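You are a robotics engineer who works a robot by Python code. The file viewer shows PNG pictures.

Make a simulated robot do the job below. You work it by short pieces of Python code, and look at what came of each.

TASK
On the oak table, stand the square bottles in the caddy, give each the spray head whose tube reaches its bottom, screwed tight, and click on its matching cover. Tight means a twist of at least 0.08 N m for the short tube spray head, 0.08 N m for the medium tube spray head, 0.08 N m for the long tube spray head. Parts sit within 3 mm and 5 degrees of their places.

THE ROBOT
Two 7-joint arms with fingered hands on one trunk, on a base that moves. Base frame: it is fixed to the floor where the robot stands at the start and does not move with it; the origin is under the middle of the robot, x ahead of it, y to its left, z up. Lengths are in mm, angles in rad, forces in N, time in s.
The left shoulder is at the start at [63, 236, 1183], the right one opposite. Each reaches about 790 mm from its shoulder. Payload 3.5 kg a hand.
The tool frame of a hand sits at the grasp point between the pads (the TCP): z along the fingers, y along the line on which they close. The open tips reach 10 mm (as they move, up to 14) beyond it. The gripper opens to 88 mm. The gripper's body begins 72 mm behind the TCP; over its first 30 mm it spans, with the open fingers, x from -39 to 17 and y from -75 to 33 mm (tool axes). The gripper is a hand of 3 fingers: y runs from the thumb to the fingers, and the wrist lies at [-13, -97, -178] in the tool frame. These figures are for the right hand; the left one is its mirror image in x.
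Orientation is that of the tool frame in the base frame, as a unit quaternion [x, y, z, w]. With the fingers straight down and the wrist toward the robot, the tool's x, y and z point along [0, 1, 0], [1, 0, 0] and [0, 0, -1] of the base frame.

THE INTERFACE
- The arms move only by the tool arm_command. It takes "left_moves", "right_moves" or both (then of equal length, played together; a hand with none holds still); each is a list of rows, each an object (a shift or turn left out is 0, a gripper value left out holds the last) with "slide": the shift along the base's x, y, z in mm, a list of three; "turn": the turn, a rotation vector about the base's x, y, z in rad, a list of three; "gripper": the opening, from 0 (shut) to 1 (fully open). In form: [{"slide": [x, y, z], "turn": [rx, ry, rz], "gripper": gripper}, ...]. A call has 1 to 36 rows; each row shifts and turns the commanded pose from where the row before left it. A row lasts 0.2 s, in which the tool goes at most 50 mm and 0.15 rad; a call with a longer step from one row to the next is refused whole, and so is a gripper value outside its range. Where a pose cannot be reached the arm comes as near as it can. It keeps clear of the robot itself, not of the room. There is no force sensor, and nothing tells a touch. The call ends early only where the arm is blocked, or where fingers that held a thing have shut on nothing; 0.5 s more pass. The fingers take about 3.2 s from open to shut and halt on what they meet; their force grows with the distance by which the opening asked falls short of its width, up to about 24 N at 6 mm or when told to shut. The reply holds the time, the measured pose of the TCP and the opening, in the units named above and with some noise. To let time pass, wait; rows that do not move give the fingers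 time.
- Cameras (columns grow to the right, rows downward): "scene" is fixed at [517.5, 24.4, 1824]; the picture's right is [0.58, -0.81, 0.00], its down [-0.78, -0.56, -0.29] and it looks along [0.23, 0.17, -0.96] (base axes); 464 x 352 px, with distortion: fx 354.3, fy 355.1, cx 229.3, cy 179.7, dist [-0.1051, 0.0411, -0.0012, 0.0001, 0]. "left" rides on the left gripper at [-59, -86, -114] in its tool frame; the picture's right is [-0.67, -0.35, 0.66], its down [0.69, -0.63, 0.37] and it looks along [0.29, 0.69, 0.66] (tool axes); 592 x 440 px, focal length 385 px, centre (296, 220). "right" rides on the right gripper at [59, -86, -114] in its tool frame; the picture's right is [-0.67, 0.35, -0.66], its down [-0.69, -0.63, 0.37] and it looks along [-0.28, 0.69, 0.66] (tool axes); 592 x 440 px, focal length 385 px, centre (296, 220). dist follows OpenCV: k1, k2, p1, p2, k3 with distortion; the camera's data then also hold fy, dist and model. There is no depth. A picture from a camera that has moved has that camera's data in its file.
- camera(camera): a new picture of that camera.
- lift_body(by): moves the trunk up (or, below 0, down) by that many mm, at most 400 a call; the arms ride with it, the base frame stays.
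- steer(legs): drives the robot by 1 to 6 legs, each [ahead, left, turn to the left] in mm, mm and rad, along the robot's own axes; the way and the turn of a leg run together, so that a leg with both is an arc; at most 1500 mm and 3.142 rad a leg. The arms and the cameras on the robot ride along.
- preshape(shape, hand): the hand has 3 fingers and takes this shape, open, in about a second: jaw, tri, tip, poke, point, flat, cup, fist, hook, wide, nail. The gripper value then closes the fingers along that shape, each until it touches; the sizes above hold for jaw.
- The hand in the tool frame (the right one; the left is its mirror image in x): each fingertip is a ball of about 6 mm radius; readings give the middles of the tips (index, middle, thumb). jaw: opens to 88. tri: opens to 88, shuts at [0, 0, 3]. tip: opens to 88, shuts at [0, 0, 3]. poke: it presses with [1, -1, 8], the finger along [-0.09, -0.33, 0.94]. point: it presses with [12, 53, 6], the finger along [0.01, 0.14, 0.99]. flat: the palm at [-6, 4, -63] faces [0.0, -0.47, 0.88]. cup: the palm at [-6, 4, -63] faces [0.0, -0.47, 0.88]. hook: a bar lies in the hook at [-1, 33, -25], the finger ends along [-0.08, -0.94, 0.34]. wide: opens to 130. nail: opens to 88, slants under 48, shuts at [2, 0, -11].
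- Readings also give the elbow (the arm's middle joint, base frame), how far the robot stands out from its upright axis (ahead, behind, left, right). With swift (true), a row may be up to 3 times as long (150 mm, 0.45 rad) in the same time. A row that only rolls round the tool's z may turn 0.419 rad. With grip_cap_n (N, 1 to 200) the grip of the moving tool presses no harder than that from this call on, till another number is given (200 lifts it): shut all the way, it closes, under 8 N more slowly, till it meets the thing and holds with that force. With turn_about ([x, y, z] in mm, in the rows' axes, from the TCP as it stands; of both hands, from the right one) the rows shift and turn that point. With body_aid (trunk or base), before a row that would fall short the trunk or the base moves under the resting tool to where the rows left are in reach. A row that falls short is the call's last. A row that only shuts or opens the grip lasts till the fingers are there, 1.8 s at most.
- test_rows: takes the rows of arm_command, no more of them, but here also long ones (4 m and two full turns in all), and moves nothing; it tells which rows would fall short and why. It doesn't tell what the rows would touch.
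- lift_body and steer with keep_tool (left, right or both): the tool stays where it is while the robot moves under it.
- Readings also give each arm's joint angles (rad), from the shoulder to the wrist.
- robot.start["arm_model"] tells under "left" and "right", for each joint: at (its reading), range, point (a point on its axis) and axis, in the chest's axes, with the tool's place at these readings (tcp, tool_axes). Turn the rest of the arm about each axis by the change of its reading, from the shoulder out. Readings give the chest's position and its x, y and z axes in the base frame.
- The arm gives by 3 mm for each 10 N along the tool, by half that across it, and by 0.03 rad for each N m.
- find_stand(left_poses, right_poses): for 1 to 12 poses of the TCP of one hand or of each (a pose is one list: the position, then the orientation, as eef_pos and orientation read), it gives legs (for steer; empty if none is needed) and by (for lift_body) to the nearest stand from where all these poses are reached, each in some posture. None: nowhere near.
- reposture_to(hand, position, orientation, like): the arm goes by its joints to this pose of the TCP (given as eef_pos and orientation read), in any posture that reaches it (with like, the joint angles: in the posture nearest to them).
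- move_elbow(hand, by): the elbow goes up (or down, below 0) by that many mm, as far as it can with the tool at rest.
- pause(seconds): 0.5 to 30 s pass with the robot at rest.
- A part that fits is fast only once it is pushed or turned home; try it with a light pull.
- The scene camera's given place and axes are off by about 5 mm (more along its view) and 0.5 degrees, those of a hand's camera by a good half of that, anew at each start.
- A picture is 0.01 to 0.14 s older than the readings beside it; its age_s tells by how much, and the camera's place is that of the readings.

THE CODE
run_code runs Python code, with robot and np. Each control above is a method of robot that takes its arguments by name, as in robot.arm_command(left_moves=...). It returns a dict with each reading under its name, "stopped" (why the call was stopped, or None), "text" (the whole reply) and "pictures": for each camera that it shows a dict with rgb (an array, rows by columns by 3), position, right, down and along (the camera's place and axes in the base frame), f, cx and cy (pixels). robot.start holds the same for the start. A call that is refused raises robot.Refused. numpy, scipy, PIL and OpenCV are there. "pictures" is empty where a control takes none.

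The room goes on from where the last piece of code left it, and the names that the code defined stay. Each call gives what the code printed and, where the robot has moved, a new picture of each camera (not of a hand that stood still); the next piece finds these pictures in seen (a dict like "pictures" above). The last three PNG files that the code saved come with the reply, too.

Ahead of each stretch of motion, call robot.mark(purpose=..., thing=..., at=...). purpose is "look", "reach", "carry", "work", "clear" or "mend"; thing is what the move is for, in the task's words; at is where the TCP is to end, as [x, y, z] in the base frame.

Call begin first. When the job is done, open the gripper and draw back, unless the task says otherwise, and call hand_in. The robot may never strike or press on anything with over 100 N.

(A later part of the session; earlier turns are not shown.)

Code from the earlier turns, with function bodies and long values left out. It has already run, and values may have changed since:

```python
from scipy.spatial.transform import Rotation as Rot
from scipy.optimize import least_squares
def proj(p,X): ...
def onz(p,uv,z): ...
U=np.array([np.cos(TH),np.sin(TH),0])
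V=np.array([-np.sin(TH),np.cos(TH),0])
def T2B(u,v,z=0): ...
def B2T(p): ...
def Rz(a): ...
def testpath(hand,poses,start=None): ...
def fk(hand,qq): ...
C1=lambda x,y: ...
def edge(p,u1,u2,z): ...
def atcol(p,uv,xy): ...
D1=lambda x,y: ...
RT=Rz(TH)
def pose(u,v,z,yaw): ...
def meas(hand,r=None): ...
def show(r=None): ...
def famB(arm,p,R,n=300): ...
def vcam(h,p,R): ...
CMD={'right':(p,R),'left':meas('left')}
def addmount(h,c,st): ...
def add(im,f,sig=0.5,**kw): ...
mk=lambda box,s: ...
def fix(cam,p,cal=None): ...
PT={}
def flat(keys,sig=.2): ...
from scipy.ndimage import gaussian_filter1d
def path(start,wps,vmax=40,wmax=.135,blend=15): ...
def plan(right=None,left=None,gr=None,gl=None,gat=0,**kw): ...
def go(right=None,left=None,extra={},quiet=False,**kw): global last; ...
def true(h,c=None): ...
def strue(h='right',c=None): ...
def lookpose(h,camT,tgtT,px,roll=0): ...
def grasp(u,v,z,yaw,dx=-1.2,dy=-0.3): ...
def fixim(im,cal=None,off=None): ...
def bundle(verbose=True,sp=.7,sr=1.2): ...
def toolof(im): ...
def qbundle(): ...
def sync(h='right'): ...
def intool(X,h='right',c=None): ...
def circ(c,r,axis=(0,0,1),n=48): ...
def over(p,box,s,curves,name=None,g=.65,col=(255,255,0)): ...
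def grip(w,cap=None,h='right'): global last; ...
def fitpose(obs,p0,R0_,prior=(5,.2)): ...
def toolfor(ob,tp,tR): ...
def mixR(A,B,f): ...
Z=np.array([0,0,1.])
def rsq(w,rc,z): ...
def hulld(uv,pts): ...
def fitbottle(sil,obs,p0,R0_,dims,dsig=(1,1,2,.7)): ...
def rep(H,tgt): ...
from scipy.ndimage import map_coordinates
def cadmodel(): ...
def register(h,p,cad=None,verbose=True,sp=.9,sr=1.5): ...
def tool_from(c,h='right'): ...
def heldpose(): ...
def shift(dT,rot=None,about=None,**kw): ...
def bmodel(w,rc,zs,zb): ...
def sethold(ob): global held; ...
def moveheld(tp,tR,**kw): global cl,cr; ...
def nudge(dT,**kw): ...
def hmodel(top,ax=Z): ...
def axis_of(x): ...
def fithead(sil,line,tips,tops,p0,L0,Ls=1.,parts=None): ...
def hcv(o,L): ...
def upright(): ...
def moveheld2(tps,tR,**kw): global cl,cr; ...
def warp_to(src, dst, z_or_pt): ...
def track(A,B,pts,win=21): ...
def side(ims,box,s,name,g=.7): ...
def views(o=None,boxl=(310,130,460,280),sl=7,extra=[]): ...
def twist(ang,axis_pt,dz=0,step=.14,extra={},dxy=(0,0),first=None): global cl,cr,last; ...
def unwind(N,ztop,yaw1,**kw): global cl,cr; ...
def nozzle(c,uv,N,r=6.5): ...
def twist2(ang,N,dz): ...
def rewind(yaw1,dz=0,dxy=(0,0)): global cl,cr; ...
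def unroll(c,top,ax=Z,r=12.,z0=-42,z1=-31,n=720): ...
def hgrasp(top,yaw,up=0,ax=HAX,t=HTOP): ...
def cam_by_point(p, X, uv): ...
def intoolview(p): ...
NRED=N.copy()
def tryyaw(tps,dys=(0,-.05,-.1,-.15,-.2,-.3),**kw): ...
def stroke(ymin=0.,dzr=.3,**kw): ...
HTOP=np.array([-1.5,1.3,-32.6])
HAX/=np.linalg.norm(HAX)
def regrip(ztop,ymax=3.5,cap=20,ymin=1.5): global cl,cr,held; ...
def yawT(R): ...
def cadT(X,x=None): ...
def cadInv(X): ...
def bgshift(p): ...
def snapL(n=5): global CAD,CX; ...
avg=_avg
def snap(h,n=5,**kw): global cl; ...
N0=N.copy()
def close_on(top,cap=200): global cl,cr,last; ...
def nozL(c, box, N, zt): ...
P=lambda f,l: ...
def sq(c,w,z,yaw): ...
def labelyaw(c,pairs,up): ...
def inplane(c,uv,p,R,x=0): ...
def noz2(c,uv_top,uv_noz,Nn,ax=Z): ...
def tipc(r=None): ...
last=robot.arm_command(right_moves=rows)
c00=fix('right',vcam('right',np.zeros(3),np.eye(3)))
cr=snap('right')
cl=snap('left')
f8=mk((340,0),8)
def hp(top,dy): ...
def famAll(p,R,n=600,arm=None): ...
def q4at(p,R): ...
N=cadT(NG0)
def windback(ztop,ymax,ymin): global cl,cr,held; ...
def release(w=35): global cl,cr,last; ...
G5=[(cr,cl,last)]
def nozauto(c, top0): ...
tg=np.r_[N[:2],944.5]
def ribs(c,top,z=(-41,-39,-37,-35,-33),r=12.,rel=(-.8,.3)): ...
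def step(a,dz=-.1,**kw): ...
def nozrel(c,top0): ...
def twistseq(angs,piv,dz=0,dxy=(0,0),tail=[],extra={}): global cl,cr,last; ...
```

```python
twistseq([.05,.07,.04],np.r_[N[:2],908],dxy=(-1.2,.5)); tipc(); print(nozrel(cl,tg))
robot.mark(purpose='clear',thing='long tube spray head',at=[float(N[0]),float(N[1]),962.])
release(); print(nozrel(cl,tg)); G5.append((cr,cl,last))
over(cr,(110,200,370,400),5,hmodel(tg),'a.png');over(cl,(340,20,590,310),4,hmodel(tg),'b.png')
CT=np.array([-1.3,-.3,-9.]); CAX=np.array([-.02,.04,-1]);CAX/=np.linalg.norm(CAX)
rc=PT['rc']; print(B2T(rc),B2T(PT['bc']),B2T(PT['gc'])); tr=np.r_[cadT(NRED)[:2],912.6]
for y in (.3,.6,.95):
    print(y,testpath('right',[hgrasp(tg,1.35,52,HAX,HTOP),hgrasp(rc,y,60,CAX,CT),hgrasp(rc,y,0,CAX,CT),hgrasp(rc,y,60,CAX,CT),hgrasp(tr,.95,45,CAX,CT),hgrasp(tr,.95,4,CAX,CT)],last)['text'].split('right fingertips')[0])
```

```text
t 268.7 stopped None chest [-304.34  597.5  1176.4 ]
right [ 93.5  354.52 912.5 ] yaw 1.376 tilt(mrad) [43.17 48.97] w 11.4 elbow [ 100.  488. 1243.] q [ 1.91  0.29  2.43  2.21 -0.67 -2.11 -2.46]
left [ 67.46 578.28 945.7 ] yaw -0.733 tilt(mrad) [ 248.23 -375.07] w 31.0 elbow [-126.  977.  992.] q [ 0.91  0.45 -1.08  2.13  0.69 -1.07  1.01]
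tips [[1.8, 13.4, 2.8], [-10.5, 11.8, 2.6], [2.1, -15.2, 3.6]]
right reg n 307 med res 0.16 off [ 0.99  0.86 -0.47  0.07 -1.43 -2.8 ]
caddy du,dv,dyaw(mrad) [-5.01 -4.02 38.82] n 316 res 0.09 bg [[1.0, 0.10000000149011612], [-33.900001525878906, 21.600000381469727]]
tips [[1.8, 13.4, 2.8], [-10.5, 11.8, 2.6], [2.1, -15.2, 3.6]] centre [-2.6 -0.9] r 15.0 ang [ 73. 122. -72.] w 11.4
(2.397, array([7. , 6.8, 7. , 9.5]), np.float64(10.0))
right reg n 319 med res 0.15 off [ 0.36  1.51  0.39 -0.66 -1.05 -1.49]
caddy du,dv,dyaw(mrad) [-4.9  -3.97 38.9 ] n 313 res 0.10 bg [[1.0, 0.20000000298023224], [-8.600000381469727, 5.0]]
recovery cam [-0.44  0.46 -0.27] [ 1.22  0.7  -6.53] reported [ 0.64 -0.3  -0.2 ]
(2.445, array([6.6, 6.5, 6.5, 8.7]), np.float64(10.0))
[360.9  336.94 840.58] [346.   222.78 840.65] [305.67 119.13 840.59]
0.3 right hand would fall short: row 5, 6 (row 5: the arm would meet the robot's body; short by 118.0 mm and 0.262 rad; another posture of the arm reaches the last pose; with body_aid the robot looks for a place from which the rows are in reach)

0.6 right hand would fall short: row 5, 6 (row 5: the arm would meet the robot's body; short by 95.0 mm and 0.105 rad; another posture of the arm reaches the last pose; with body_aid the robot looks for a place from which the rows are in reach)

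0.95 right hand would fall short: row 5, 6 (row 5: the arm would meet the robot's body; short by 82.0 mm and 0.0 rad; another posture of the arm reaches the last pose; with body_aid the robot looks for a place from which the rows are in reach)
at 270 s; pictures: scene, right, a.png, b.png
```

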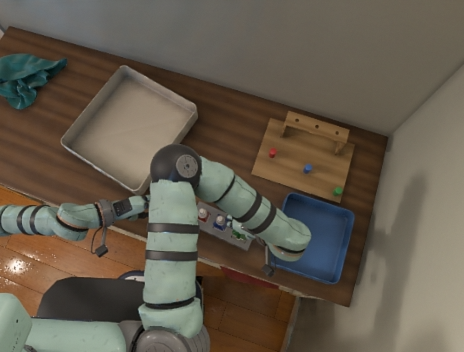

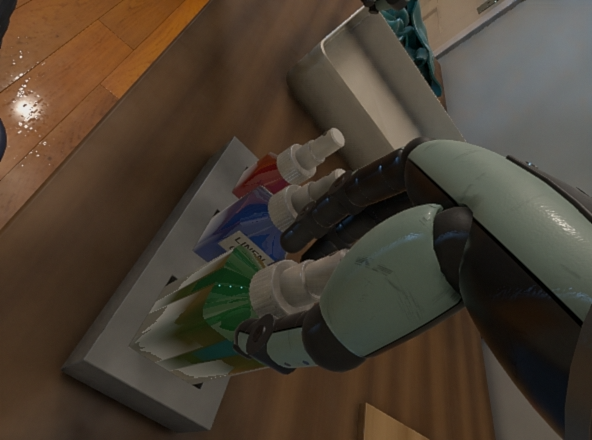

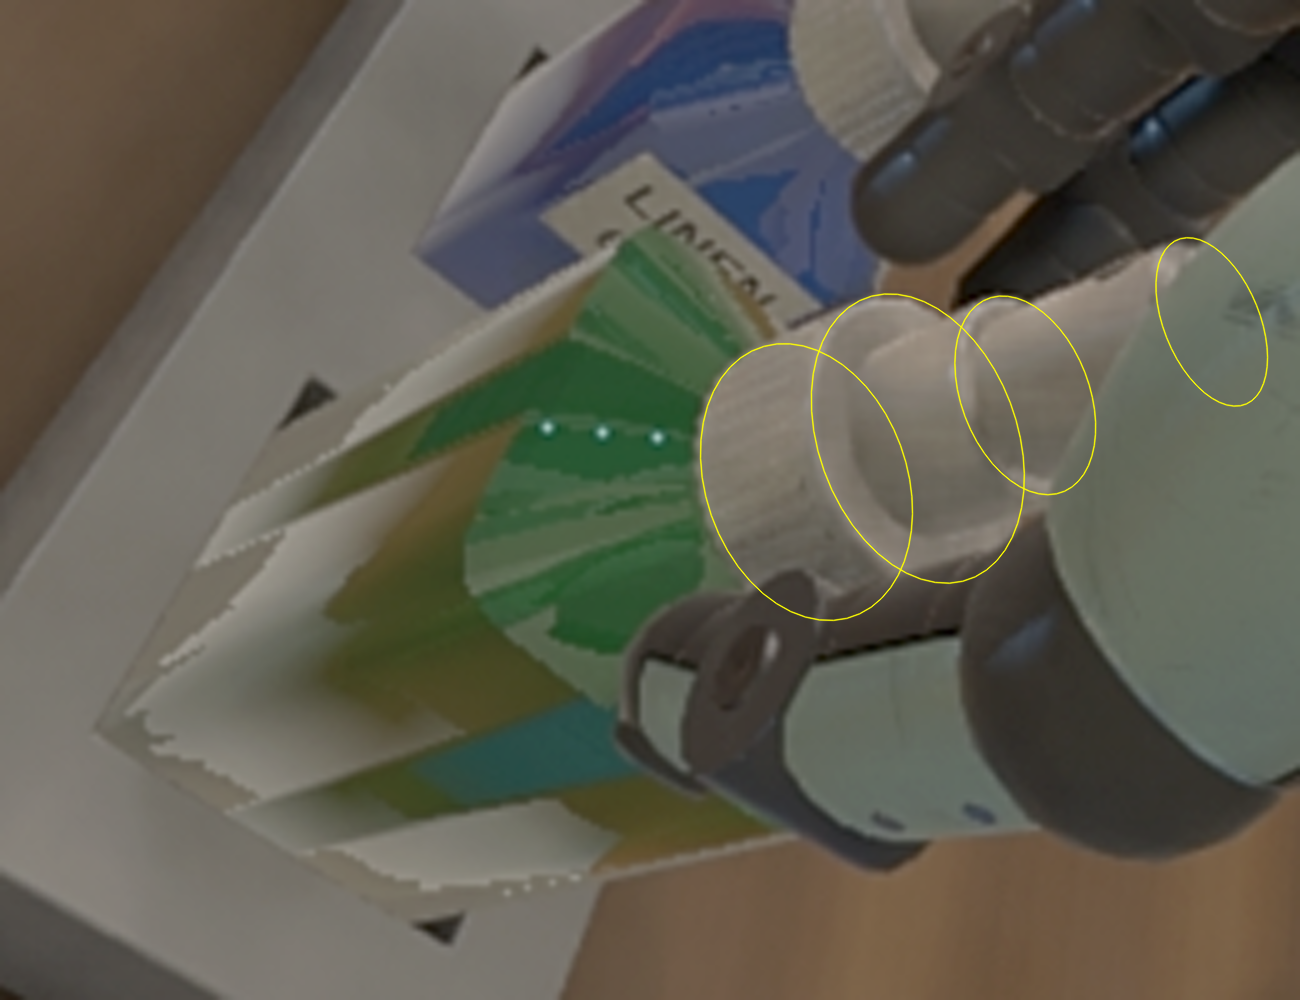

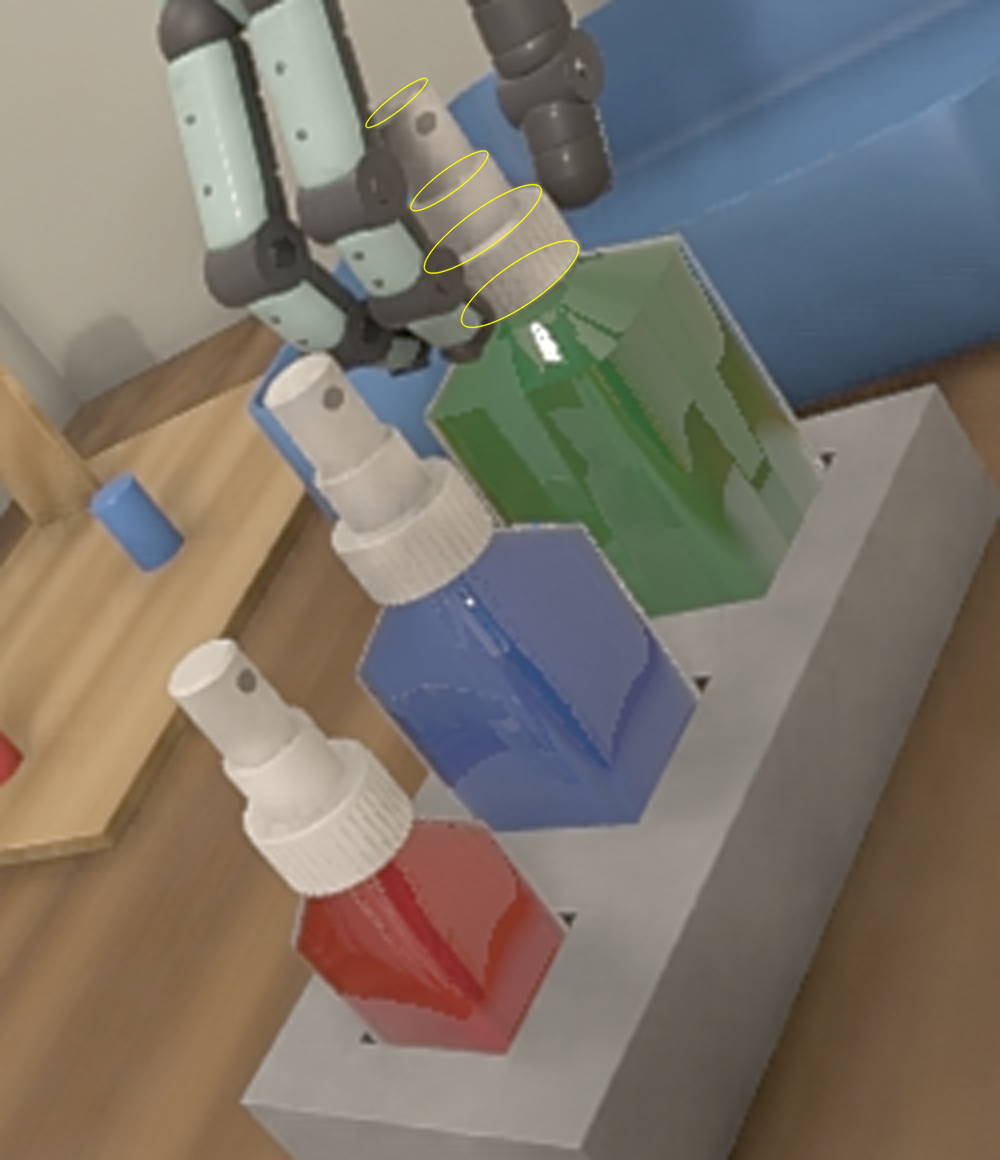

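```python
sc=fix('scene',avg('scene',12))
grid=[np.array([T2B(u,v,860) for v in np.linspace(30,280,12)]) for u in (260,280)]+[np.array([T2B(u,v,860) for u in np.linspace(200,280,5)]) for v in (50,119,200)]
over(sc,(280,160,370,235),12,grid+[circ(PT['gc'],10),circ(PT['bc'],10)],'a.png',g=.8)
```

```text
at 270 s; pictures: a.png
```

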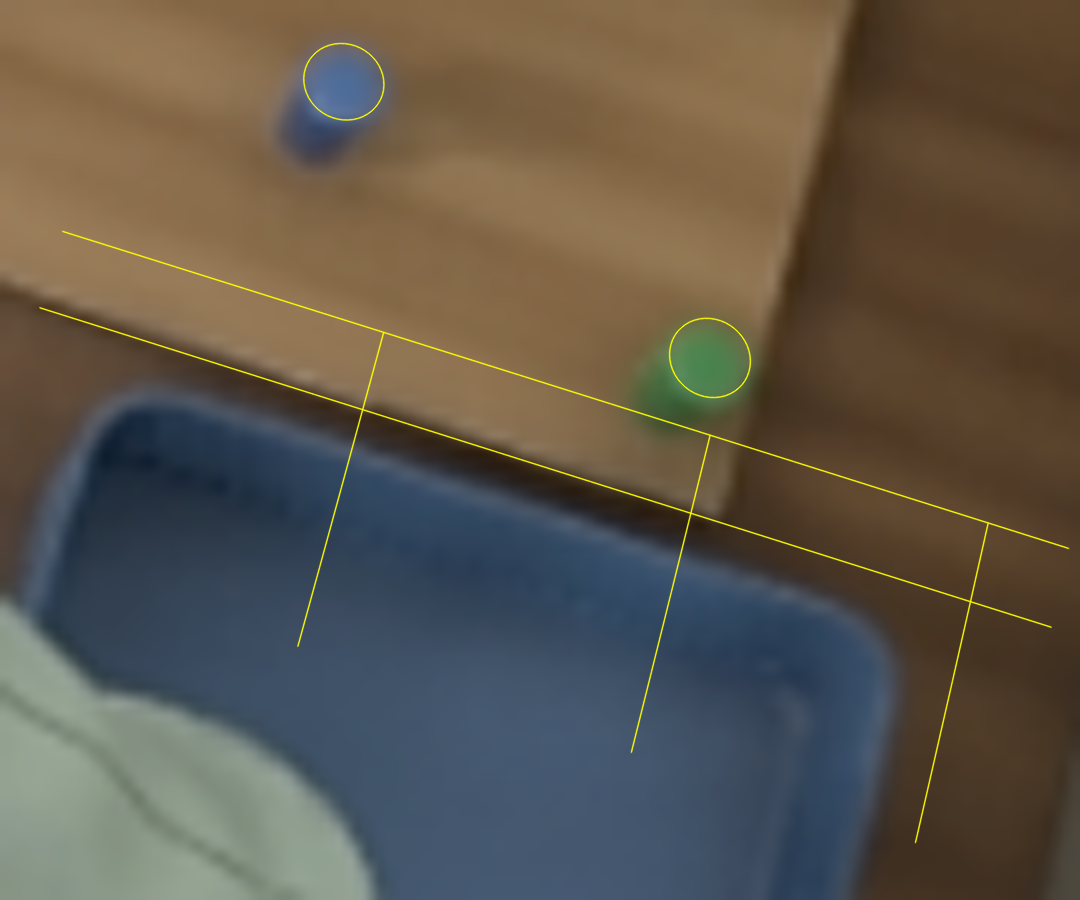

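```python
fs=mk((280,160),12)
for z in (840,850,860,870):
    print(z,[B2T(onz(sc,fs(*x),z)).round()[:2] for x in [(200,392),(500,490),(800,587)]],[B2T(onz(cl,f8(*x),z)).round()[:2] for x in [(520,915),(700,645),(880,382)]])
gc=PT['gc'];bc=PT['bc']; tb=np.r_[cadT(N0)[:2],928.6]
CPn=np.array(last['chest position']);CAn=np.array(last['chest axes']).T
def showfam(pose,lab,dq=.6):
    Q,E=famAll(*pose,n=500); print(lab,len(Q))
    if len(Q):
        m=(Q[:,5]<0)&(Q[:,0]>-.3)&(Q[:,1]<2.0); Q=Q[m];E=E[m]; lastq=-9
        for j in np.argsort(Q[:,2]):
            if Q[j,2]-lastq>dq: print('    ',Q[j].round(2),E[j].round()); lastq=Q[j,2]
showfam(hgrasp(rc,.6,30,CAX,CT),'red cover');showfam(hgrasp(gc,.2,30,CAX,CT),'green cover')
for nm,t_ in (('red',tr),('blue',tb),('green',tg)): print(nm,{y:q4at(*hgrasp(t_,y,45,CAX,CT)) for y in (.6,.8,1.,1.2)})
```

```text
840 [array([258., 236.]), array([258., 160.]), array([257.,  85.])] [array([292., 183.]), array([289.,  98.]), array([284.,   4.])]
850 [array([255., 237.]), array([254., 162.]), array([254.,  87.])] [array([272., 208.]), array([269., 128.]), array([265.,  40.])]
860 [array([252., 238.]), array([251., 164.]), array([251.,  90.])] [array([252., 233.]), array([250., 158.]), array([245.,  75.])]
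870 [array([249., 239.]), array([248., 166.]), array([248.,  92.])] [array([232., 259.]), array([230., 188.]), array([226., 110.])]
red cover 299
     [ 1.75  1.17 -2.57  1.31 -2.29 -0.28 -1.74] [  85.  254. 1246.]
     [ 1.39  1.35 -1.88  1.33  2.36 -0.3  -0.44] [  56.  200. 1201.]
     [ 0.98  1.34 -1.24  1.33  1.89 -0.55 -0.08] [  35.  177. 1150.]
     [ 0.66  1.19 -0.62  1.31  1.65 -0.87  0.01] [  14.  175. 1085.]
     [ 0.52  0.82  0.01  1.3   1.38 -1.33 -0.02] [ -0. 224. 998.]
     [ 0.66  0.38  0.62  1.31  1.02 -1.76 -0.22] [ 12. 334. 953.]
     [ 1.    0.11  1.26  1.33  0.52 -1.89 -0.63] [ 50. 439. 995.]
     [ 1.4   0.11  1.9   1.33 -0.06 -1.69 -1.13] [  90.  481. 1087.]
     [ 1.73  0.38  2.52  1.31 -0.68 -1.27 -1.63] [ 117.  448. 1193.]
green cover 292
     [ 1.6   1.53 -2.57  1.24 -2.33 -0.34 -1.64] [  17.  165. 1239.]
     [ 1.09  1.65 -1.77  1.26  2.86 -0.29 -0.83] [ -18.  133. 1210.]
     [ 0.6   1.63 -1.11  1.25  2.33 -0.39 -0.39] [ -39.  118. 1183.]
     [ 0.23  1.49 -0.48  1.23  1.94 -0.61 -0.13] [ -62.  109. 1138.]
     [ 0.13  1.15  0.13  1.23  1.58 -1.03 -0.02] [ -78.  126. 1053.]
     [ 0.38  0.68  0.77  1.24  1.16 -1.6  -0.15] [-41. 219. 966.]
     [ 0.81  0.44  1.4   1.26  0.63 -1.86 -0.54] [ 39. 319. 985.]
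     [ 1.27  0.51  2.02  1.25 -0.08 -1.67 -1.12] [ 103.  354. 1086.]
red {0.6: None, 0.8: 2.5, 1.0: 2.44, 1.2: 2.37}
blue {0.6: None, 0.8: 2.51, 1.0: 2.44, 1.2: 2.37}
green {0.6: None, 0.8: 2.47, 1.0: 2.39, 1.2: 2.32}
at 270 s; pictures: none, as the robot has not moved
```

```python
def jpath(q0,q1,n=8):
    out=[]
    for f in np.linspace(0,1,n+1):
        t,RR,pts=fk('right',(1-f)*np.array(q0)+f*np.array(q1)); out.append((B2T(CAn@t+CPn),B2T(CAn@pts[3]+CPn),B2T(CAn@pts[5]+CPn)))
    return out
def nearq(pose,like):
    Q,E=famAll(*pose,n=500); j=np.linalg.norm(Q-like,axis=1).argmin(); return Q[j]
qn=np.array(last['right_joint angles'])
for lab,A,B in [('near',hgrasp(tg+60*U,1.3,90,HAX,HTOP),hgrasp(rc,.6,110,CAX,CT)),('far',hgrasp(T2B(330,340,1020),.6,0,CAX,CT),hgrasp(rc,.6,130,CAX,CT))]:
    qa=nearq(A,qn)
    for like in ([.66,1.19,-.62,1.3,1.65,-.87,0],[.55,.9,0,1.3,1.4,-1.3,0]):
        qb=nearq(B,like); print(lab,qa.round(2),qb.round(2))
        for t,e,w in jpath(qa,qb,6): print('    tool',t.round(),'elbow',e.round(),'wrist',w.round())
```

```text
near [ 2.18  0.34  2.34  2.07 -0.9  -1.99 -2.17] [ 0.74  1.32 -0.61  1.42  1.75 -1.    0.13]
    tool [ 157.  354. 1002.] elbow [  75.  484. 1328.] wrist [ 136.  249. 1174.]
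    tool [ 207.  110. 1092.] elbow [ 107.  419. 1284.] wrist [  87.  134. 1254.]
    tool [ 190.  -20. 1308.] elbow [ 117.  358. 1240.] wrist [  45.  110. 1367.]
    tool [ 232.   66. 1503.] elbow [ 109.  302. 1201.] wrist [  66.  173. 1455.]
    tool [ 355.  262. 1482.] elbow [  89.  252. 1168.] wrist [ 156.  269. 1447.]
    tool [ 431.  377. 1235.] elbow [  58.  206. 1142.] wrist [ 255.  319. 1318.]
    tool [361. 338. 942.] elbow [  15.  162. 1129.] wrist [ 280.  272. 1116.]
near [ 2.18  0.34  2.34  2.07 -0.9  -1.99 -2.17] [ 0.58  0.97 -0.03  1.41  1.53 -1.45  0.16]
    tool [ 157.  354. 1002.] elbow [  75.  484. 1328.] wrist [ 136.  249. 1174.]
    tool [ 210.  159. 1046.] elbow [ 109.  435. 1269.] wrist [ 108.  152. 1222.]
    tool [ 229.   28. 1178.] elbow [ 122.  385. 1210.] wrist [  89.  113. 1298.]
    tool [ 280.   36. 1316.] elbow [ 116.  335. 1156.] wrist [ 111.  137. 1363.]
    tool [ 371.  155. 1332.] elbow [  95.  288. 1108.] wrist [ 177.  199. 1368.]
    tool [ 425.  284. 1178.] elbow [  60.  243. 1068.] wrist [ 252.  258. 1281.]
    tool [361. 338. 942.] elbow [  13.  200. 1040.] wrist [ 280.  272. 1116.]
far [ 2.05  0.3   2.31  1.62 -0.77 -1.51 -1.46] [ 0.76  1.33 -0.58  1.43  1.77 -1.06  0.15]
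    tool [ 330.  341. 1011.] elbow [  89.  488. 1291.] wrist [ 249.  275. 1185.]
    tool [ 349.  113. 1133.] elbow [ 114.  421. 1253.] wrist [ 195.  145. 1261.]
    tool [ 317.   13. 1327.] elbow [ 119.  357. 1217.] wrist [ 142.  110. 1361.]
    tool [ 326.   92. 1476.] elbow [ 109.  300. 1186.] wrist [ 139.  160. 1435.]
    tool [ 396.  259. 1446.] elbow [  87.  249. 1161.] wrist [ 195.  246. 1427.]
    tool [ 437.  364. 1231.] elbow [  56.  203. 1142.] wrist [ 264.  299. 1315.]
    tool [361. 338. 962.] elbow [  15.  161. 1135.] wrist [ 280.  272. 1136.]
far [ 2.05  0.3   2.31  1.62 -0.77 -1.51 -1.46] [ 0.61  0.97  0.    1.42  1.54 -1.53  0.19]
    tool [ 330.  341. 1011.] elbow [  89.  488. 1291.] wrist [ 249.  275. 1185.]
    tool [ 352.  166. 1073.] elbow [ 115.  437. 1238.] wrist [ 214.  168. 1221.]
    tool [ 351.   63. 1185.] elbow [ 122.  386. 1187.] wrist [ 182.  121. 1281.]
    tool [ 369.   75. 1285.] elbow [ 114.  336. 1140.] wrist [ 181.  134. 1333.]
    tool [ 411.  173. 1289.] elbow [  92.  289. 1099.] wrist [ 215.  186. 1338.]
    tool [ 429.  283. 1164.] elbow [  60.  244. 1066.] wrist [ 262.  243. 1271.]
    tool [361. 338. 962.] elbow [  17.  202. 1043.] wrist [ 280.  272. 1136.]
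at 270 s; pictures: none, as the robot has not moved
```

```python
for nm,c_,t_,yp in (('red',rc,tr,.9),('blue',bc,tb,.6),('green',gc,tg,.2)):
    for y in (1.05,1.3,1.6,1.9,2.3):
        t=testpath('right',[hgrasp(tg,1.35,52,HAX,HTOP),hgrasp(c_,yp,110,CAX,CT),hgrasp(c_,yp,0,CAX,CT),hgrasp(c_,yp,110,CAX,CT),hgrasp(t_,y,45,CAX,CT),hgrasp(t_,y,0,CAX,CT)],last)['text'].split('right fingertips')[0]
        print(nm,y,t[:130].strip())
for y in (1.05,1.6,2.2): showfam(hgrasp(tr,y,45,CAX,CT),'red %.1f'%y,.5)
```

```text
red 1.05 right hand would fall short: row 5, 6 (row 5: the arm would meet the robot's body; short by 82.0 mm and 0.035 rad; another posture
red 1.3 right hand would fall short: row 5, 6 (row 5: the arm would meet the robot's body; short by 69.0 mm and 0.105 rad; another posture
red 1.6 right hand would fall short: row 5, 6 (row 5: the arm would meet the robot's body; short by 35.0 mm and 0.087 rad; another posture
red 1.9 right hand would fall short: row 5, 6 (row 5: the arm would meet the robot's body; short by 30.0 mm and 0.105 rad; another posture
red 2.3 right hand would fall short: row 5, 6 (row 5: the arm would meet the robot's body; short by 48.0 mm and 0.227 rad; another posture
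blue 1.05 every row is in reach
blue 1.3 every row is in reach
blue 1.6 every row is in reach
blue 1.9 every row is in reach
blue 2.3 right hand would fall short: row 5 (row 5: the arm would meet the robot's body; short by 8.0 mm and 0.052 rad; another posture of
green 1.05 every row is in reach
green 1.3 every row is in reach
green 1.6 every row is in reach
green 1.9 every row is in reach
green 2.3 every row is in reach
red 1.1 267
     [ 2.17  1.62 -2.55  2.42  0.79 -0.36  1.01] [ -11.  165. 1304.]
     [ 1.69  1.73 -1.98  2.44  1.08 -0.5   0.75] [ -23.  142. 1267.]
     [ 1.21  1.74 -1.44  2.45  1.22 -0.6   0.67] [ -30.  131. 1243.]
     [ 0.65  1.68 -0.8   2.43  1.35 -0.74  0.59] [ -39.  120. 1207.]
     [ 0.23  1.37 -0.23  2.41  1.5  -1.13  0.52] [ -59.  116. 1110.]
     [ 0.25  0.33  0.27  2.41  1.86 -2.5   0.66] [-97. 303. 896.]
     [ 1.98 -0.39  2.31  2.43  0.   -2.36 -1.55] [ -12.  641. 1196.]
red 1.6 280
     [ 2.19  1.53 -2.57  2.21  2.68 -0.38 -1.22] [   6.  185. 1315.]
     [ 1.75  1.66 -2.02  2.23  2.31 -0.55 -0.8 ] [  -7.  154. 1270.]
     [ 1.18  1.68 -1.36  2.24  2.2  -0.7  -0.62] [ -16.  138. 1233.]
     [ 0.72  1.61 -0.81  2.22  2.13 -0.86 -0.48] [ -25.  127. 1193.]
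     [ 0.35  1.34 -0.29  2.2   2.06 -1.24 -0.27] [ -40.  127. 1106.]
     [ 0.31  0.55  0.21  2.2   2.23 -2.42  0.26] [-62. 257. 929.]
     [ 1.85 -0.34  2.15  2.23  0.13 -2.86 -1.54] [   9.  625. 1175.]
red 2.2 259
     [ 1.91  1.45 -2.2   2.    2.86 -0.96 -1.49] [  36.  201. 1288.]
     [ 1.41  1.52 -1.57  2.01  2.66 -1.14 -1.2 ] [  26.  171. 1233.]
     [ 0.92  1.45 -0.94  2.    2.54 -1.36 -0.95] [  16.  157. 1172.]
     [ 0.58  1.21 -0.43  1.98  2.47 -1.73 -0.66] [   3.  164. 1088.]
     [ 0.47  0.62  0.08  1.98  2.84 -2.84  0.2 ] [-19. 261. 955.]
     [ 1.87 -0.31  2.14  2.   -0.22 -2.86 -1.98] [  15.  620. 1181.]
at 270 s; pictures: scene
```

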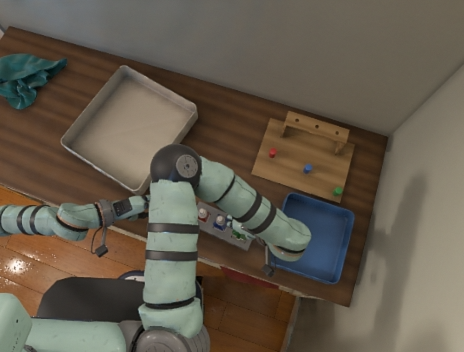

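```python
robot.mark(purpose='reach',thing='green cover',at=hgrasp(gc,.15,0,CAX,CT)[0].tolist())
CMD['right']=tool_from(cr); m_=(tg+gc)/2; m_[2]=985
go(right=[hgrasp(tg,1.36,50,HAX,HTOP),hgrasp(tg+25*U-25*V,1.25,66,HAX,HTOP),hgrasp(m_,.7,0,CAX,CT),hgrasp(gc,.15,75,CAX,CT)],gr=34,gat=3,vmax=38)
pg=avg('right',5); c_=fix('right',pg); over(c_,(100,220,360,420),4,[circ(gc,10),circ(gc-33.5*Z,10)],'a.png'); print(proj(c_,gc))
cl=snap('left'); Lfree=cl; over(cl,(340,20,590,310),4,[],'b.png')
```

```text
t 273.1 stopped None chest [-302.72  597.32 1175.6 ]
right [307.16 121.98 907.5 ] yaw 0.153 tilt(mrad) [ 37.37 -12.58] w 33.0 elbow [ 119.  351. 1192.] q [ 1.62  0.68  2.3   1.35 -0.58 -1.43 -1.4 ]
left [ 67.11 578.18 945.9 ] yaw -0.729 tilt(mrad) [ 250.1  -370.44] w 31.0 elbow [-126.  977.  992.] q [ 0.91  0.45 -1.08  2.13  0.69 -1.07  1.01]
tips [[5.0, 23.0, 3.9], [-8.7, 23.3, 3.5], [-0.1, -23.8, 2.9]]
[[201.15 324.83]]
caddy du,dv,dyaw(mrad) [-4.85 -3.66 39.55] n 315 res 0.09 bg [[0.4000000059604645, -0.0], [4.800000190734863, -0.4000000059604645]]
at 273 s; pictures: scene, right, a.png, b.png
```

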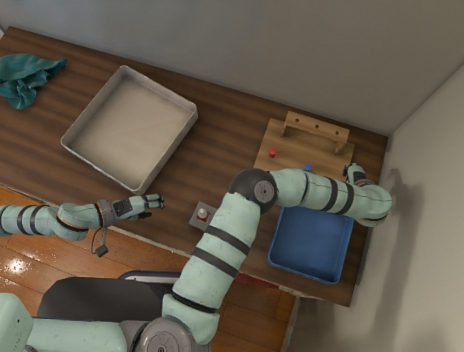

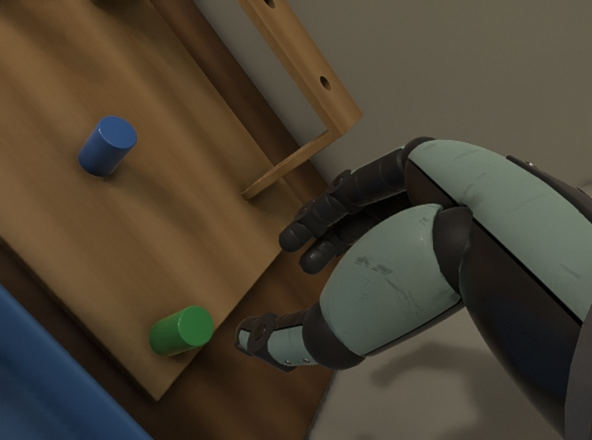

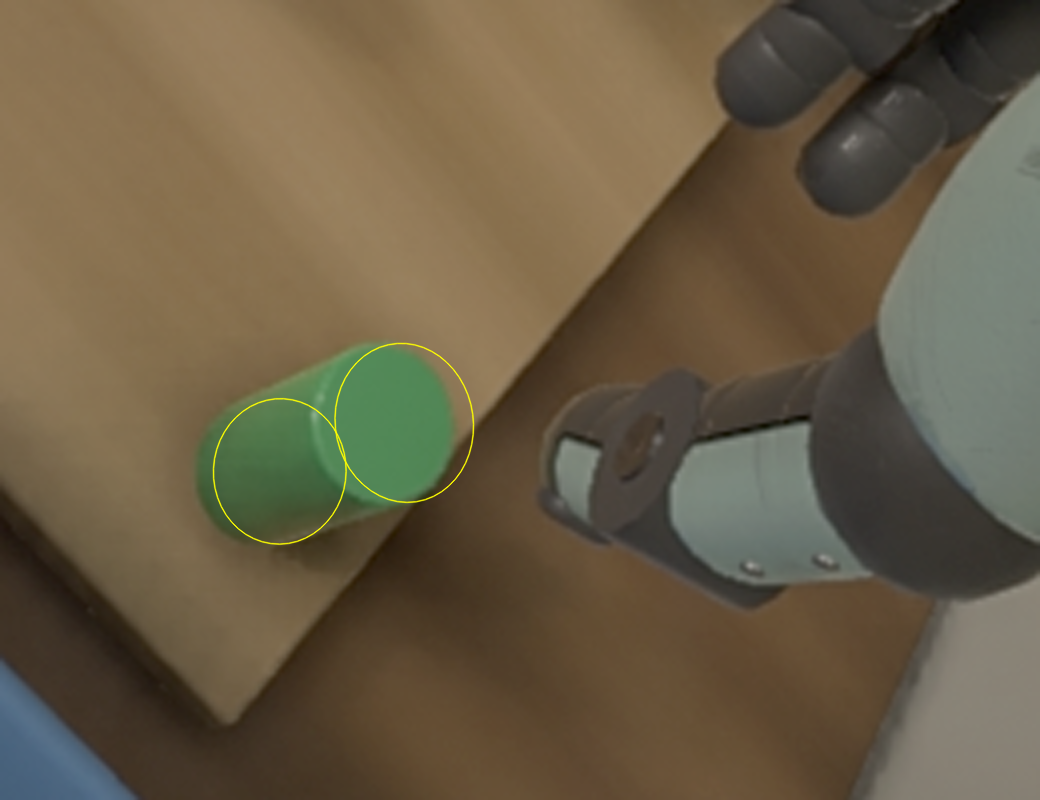

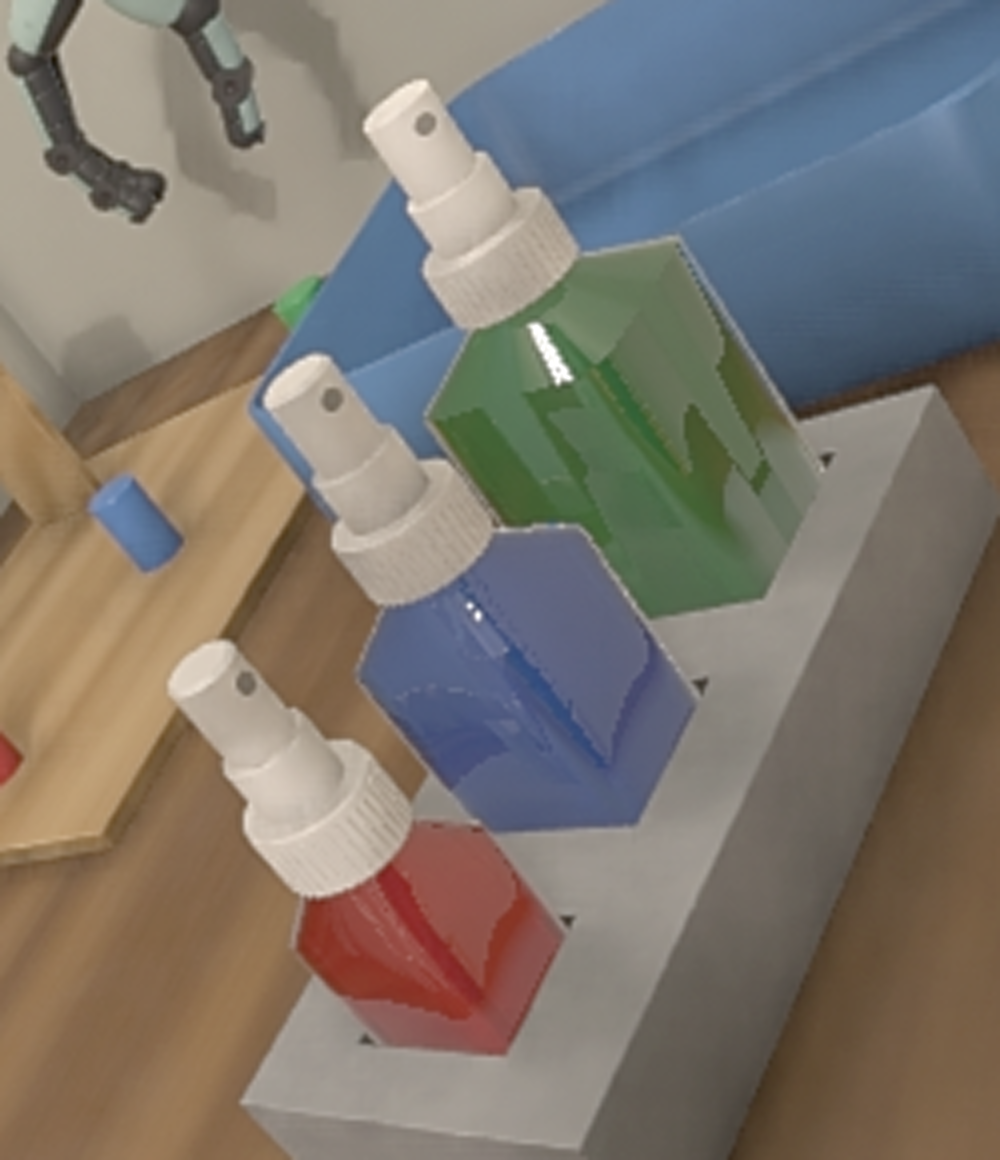

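```python
print(proj(c_,bc), B2T(onz(c_,(195.6,325.6),840.6)), B2T(onz(c_,(118,132.5),840.6)))
CMD['right']=tool_from(cam_by_point(pg,gc,(195.6,325.6)))
go(right=[hgrasp(gc,.15,30,CAX,CT),hgrasp(gc,.15,0,CAX,CT)],vmax=22)
pg2=avg('right',5); c00['rgb']=pg2['rgb']
def cmodel(top,ax,r=10,h=33.5): return [circ(top,r,ax),circ(top-h*ax,r,ax)]
over(c00,(200,210,360,380),7,cmodel(CT,CAX),'a.png')
```

```text
[[121.38 132.55]] [303.12 121.1  840.6 ] [344.32 223.53 840.6 ]
t 274.6 stopped None chest [-302.56  597.17 1175.4 ]
right [302.51 118.69 830.4 ] yaw 0.153 tilt(mrad) [ 37.37 -12.58] w 33.0 elbow [ 109.  348. 1109.] q [ 1.34  0.58  2.25  1.23 -0.28 -1.47 -1.32]
left [ 67.44 578.91 945.5 ] yaw -0.729 tilt(mrad) [ 250.1  -370.44] w 31.0 elbow [-126.  972.  988.] q [ 0.91  0.45 -1.08  2.13  0.69 -1.07  1.01]
tips [[5.0, 23.0, 3.9], [-8.7, 23.3, 3.5], [-0.1, -23.8, 2.9]]
at 275 s; pictures: scene, right, a.png
```

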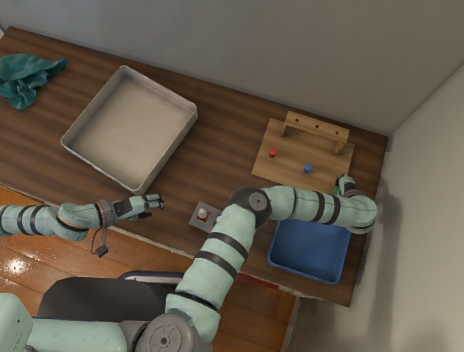

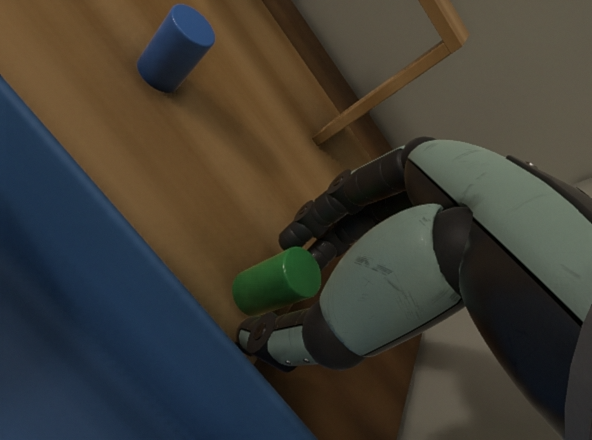

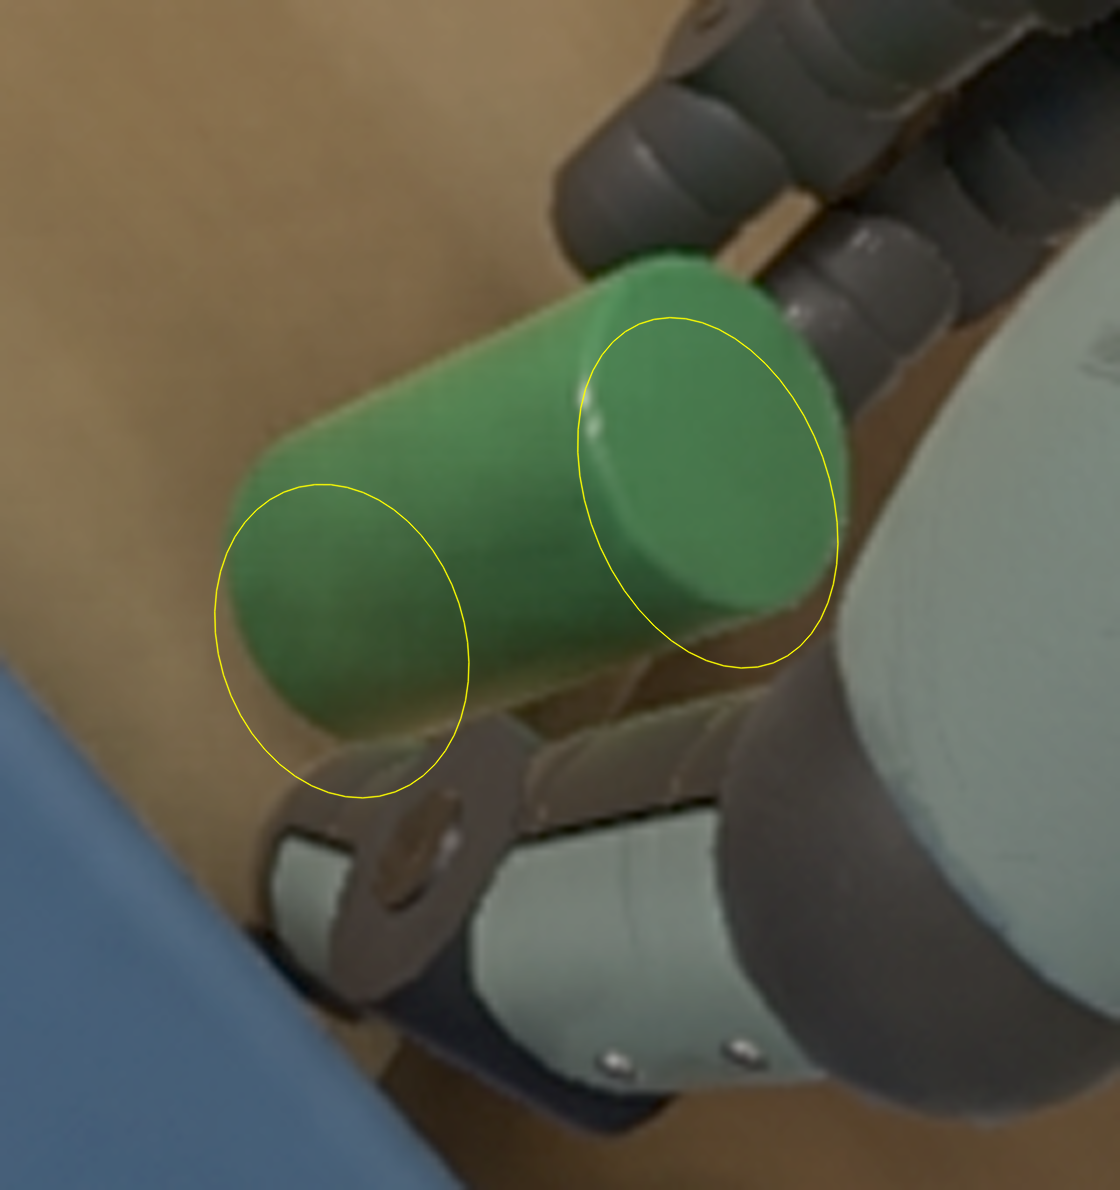

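```python
f13=mk((200,210),7)
def fitcov(sil,p0,ax0,r0=10.,h0=33.5,sp=(10,10,10),sa=.2,sr=.05,sh=.3,verbose=True):
    e1=np.cross(ax0,[0,1,0]);e1/=np.linalg.norm(e1);e2=np.cross(ax0,e1)
    def un(x): ax=ax0+x[3]*e1+x[4]*e2; return p0+x[:3],ax/np.linalg.norm(ax),r0+x[5],h0+x[6]
    def f(x):
        top,ax,r,h=un(x); M=np.vstack([circ(top,r-.8,ax),circ(top-.8*ax,r,ax),circ(top-h*ax,r,ax)])
        return np.r_[np.concatenate([hulld(proj(c,M),pts) for c,pts in sil])/.3,x[:3]/np.array(sp),x[3:5]/sa,x[5]/sr,x[6]/sh]
    s=least_squares(f,np.zeros(7),x_scale=[1,1,1,.01,.01,1,1],loss='soft_l1')
    if verbose: print('res',(s.fun[:-7]*.3).round(1) if len(s.fun)<45 else np.median(abs(s.fun[:-7]*.3)).round(2),'r,h',un(s.x)[2:])
    return un(s.x)
sil=P(f13,[(226,560),(245,480),(290,437),(430,365),(580,290),(670,252),(760,290),(825,375),(848,470),(830,565),(770,610),(600,662),(440,722),(360,740),(280,695),(240,630)])
top,ax,r_,h_=fitcov([(c00,sil)],CT+[0,0,-1],CAX,sp=(10,10,1.),sa=.005,sr=.3,sh=1); print(top,ax)
p,R=meas('right'); d=R@(top-CT); d[2]=np.clip(d[2],-.5,.5); print(RT.T@d)
last=robot.arm_command(right_moves=[{'slide':(d*.5).tolist()},{'slide':(d*.5).tolist(),'gripper':0.},{'gripper':0.}],grip_cap_n=8); show(); tipc()
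pg3=avg('right',5); c00['rgb']=pg3['rgb']; over(c00,(200,210,360,380),7,cmodel(CT,CAX),'a.png')
```

```text
res [-0.  -0.1 -0.3  0.1  0.2  0.2 -0.2 -0.1  0.   0.4  0.5 -0.7 -0.4  0.   0.1  0. ] r,h (np.float64(10.252784144494779), np.float64(34.01294628974698))
[  0.19   2.97 -10.4 ] [-0.02  0.04 -1.  ]
[2.95 1.98 0.5 ]
t 275.7 stopped None chest [-302.72  597.32 1175.5 ]
right [306.06 121.8  830.8 ] yaw 0.153 tilt(mrad) [ 44.52 -11.67] w 9.1 elbow [ 107.  351. 1105.] q [ 1.35  0.57  2.25  1.23 -0.28 -1.46 -1.32]
left [ 67.44 578.91 945.5 ] yaw -0.729 tilt(mrad) [ 250.1  -370.44] w 31.0 elbow [-126.  972.  988.] q [ 0.91  0.45 -1.08  2.13  0.69 -1.07  1.01]
tips [[4.7, 12.3, 3.4], [-8.8, 12.5, 3.6], [0.4, -15.0, 3.5]]
tips [[4.7, 12.3, 3.4], [-8.8, 12.5, 3.6], [0.4, -15.0, 3.5]] centre [-2.2 -0.6] r 14.6 ang [ 62. 117. -80.] w 9.1
at 276 s; pictures: scene, right, a.png
```

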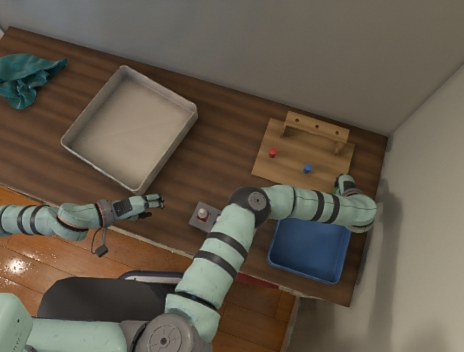

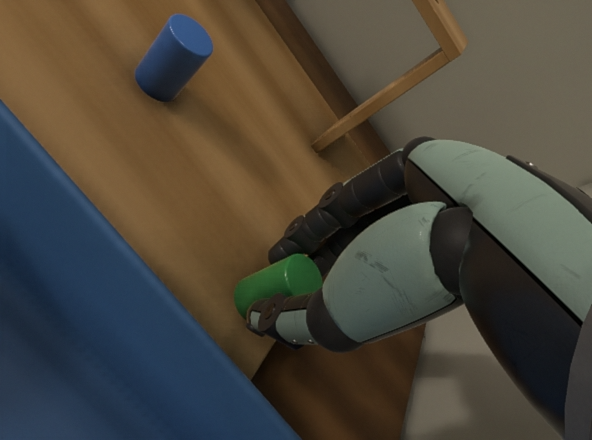

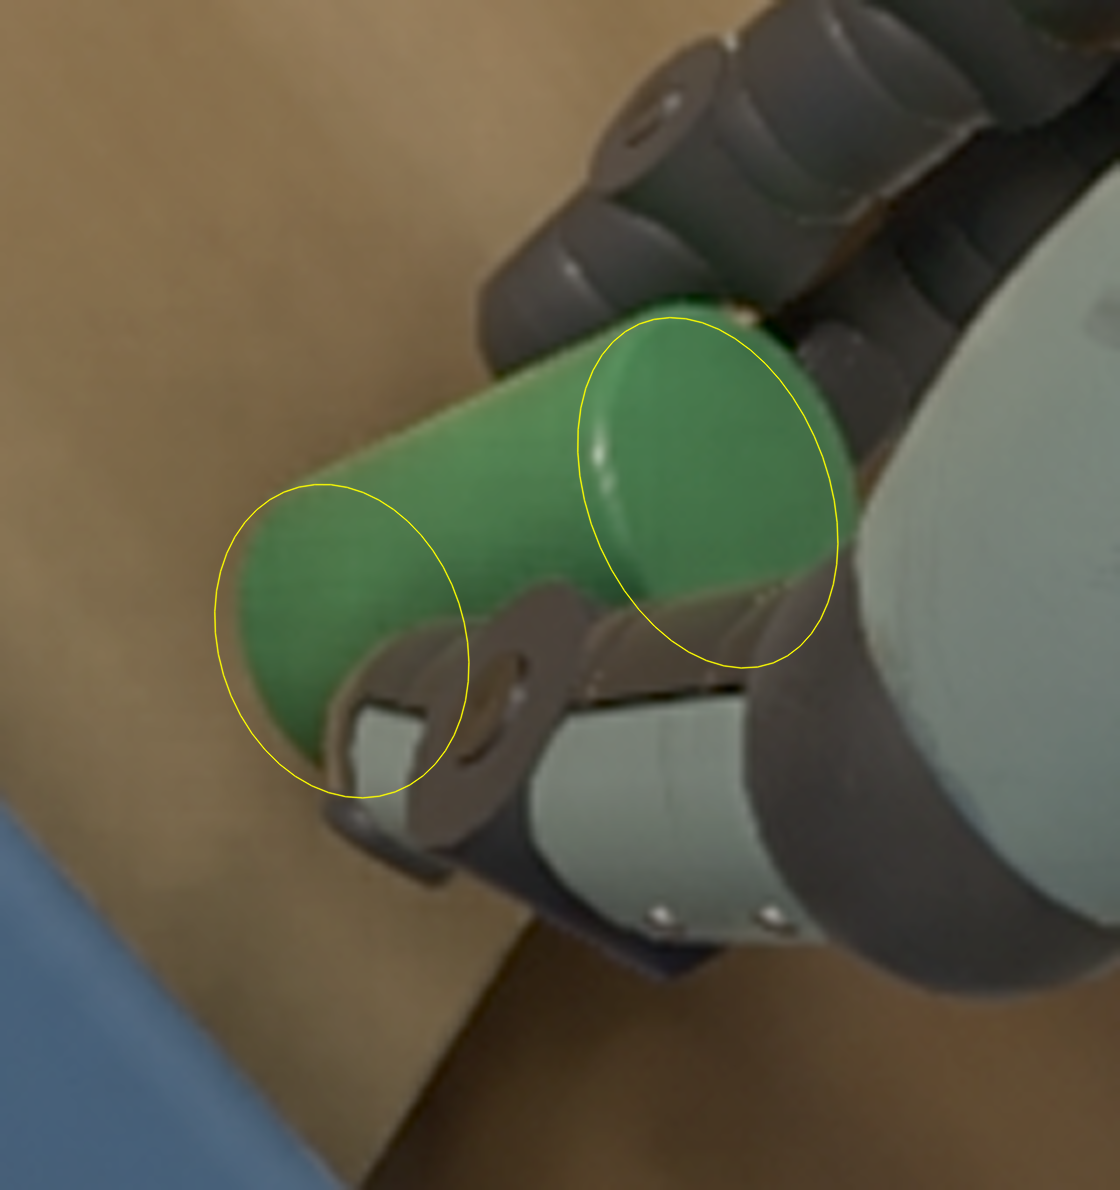

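```python
CT=np.array([-1.8,0.,-10.2]); HC=34.; RCV=10.2
held=(CT.copy(),Rot.align_vectors([CAX],[Z])[0].as_matrix())
robot.mark(purpose='carry',thing='green cover',at=hgrasp(tg,1.0,4.5,CAX,CT)[0].tolist())
CMD['right']=meas('right'); m_=(tg+gc)/2; m_[2]=975
go(right=[hgrasp(gc,.15,85,CAX,CT),hgrasp(m_,.55,0,CAX,CT),hgrasp(tg+30*U-34*V,.9,50,CAX,CT),hgrasp(tg,1.0,HC+7,CAX,CT)],vmax=38); tipc()
cr=snap('right');cl=snap('left'); o=heldpose(); rep(HC,tg)
over(cr,(170,220,350,380),7,cmodel(o[0],o[1][:,2],RCV,HC)+hmodel(tg),'a.png');over(cl,(395,0,505,110),10,cmodel(o[0],o[1][:,2],RCV,HC)+hmodel(tg),'b.png')
```

```text
t 278.6 stopped None chest [-304.4   597.31 1177.1 ]
right [ 96.77 355.3  974.6 ] yaw 1.000 tilt(mrad) [46.65 24.71] w 11.0 elbow [  82.  526. 1252.] q [ 1.96  0.15  2.22  2.4  -0.37 -2.37 -1.95]
left [ 67.37 579.35 945.6 ] yaw -0.729 tilt(mrad) [ 250.1  -370.44] w 31.0 elbow [-127.  973.  990.] q [ 0.91  0.45 -1.09  2.13  0.69 -1.07  1.01]
tips [[5.8, 11.2, 4.6], [-10.0, 12.4, 2.9], [-1.0, -13.1, 3.5]]
tips [[5.8, 11.2, 4.6], [-10.0, 12.4, 2.9], [-1.0, -13.1, 3.5]] centre [-3.   0.5] r 13.8 ang [ 51. 121. -82.] w 11.0
right reg n 351 med res 0.20 off [ 1.5   0.77 -0.38  1.35 -1.1  -1.99]
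caddy du,dv,dyaw(mrad) [-4.88 -4.1  38.88] n 317 res 0.08 bg [[0.5, 0.0], [4.0, -2.799999952316284]]
low end off [1.68 0.58 5.62] yaw 1.643 up [-6.29 -1.  ]
at 279 s; pictures: scene, right, a.png, b.png
```

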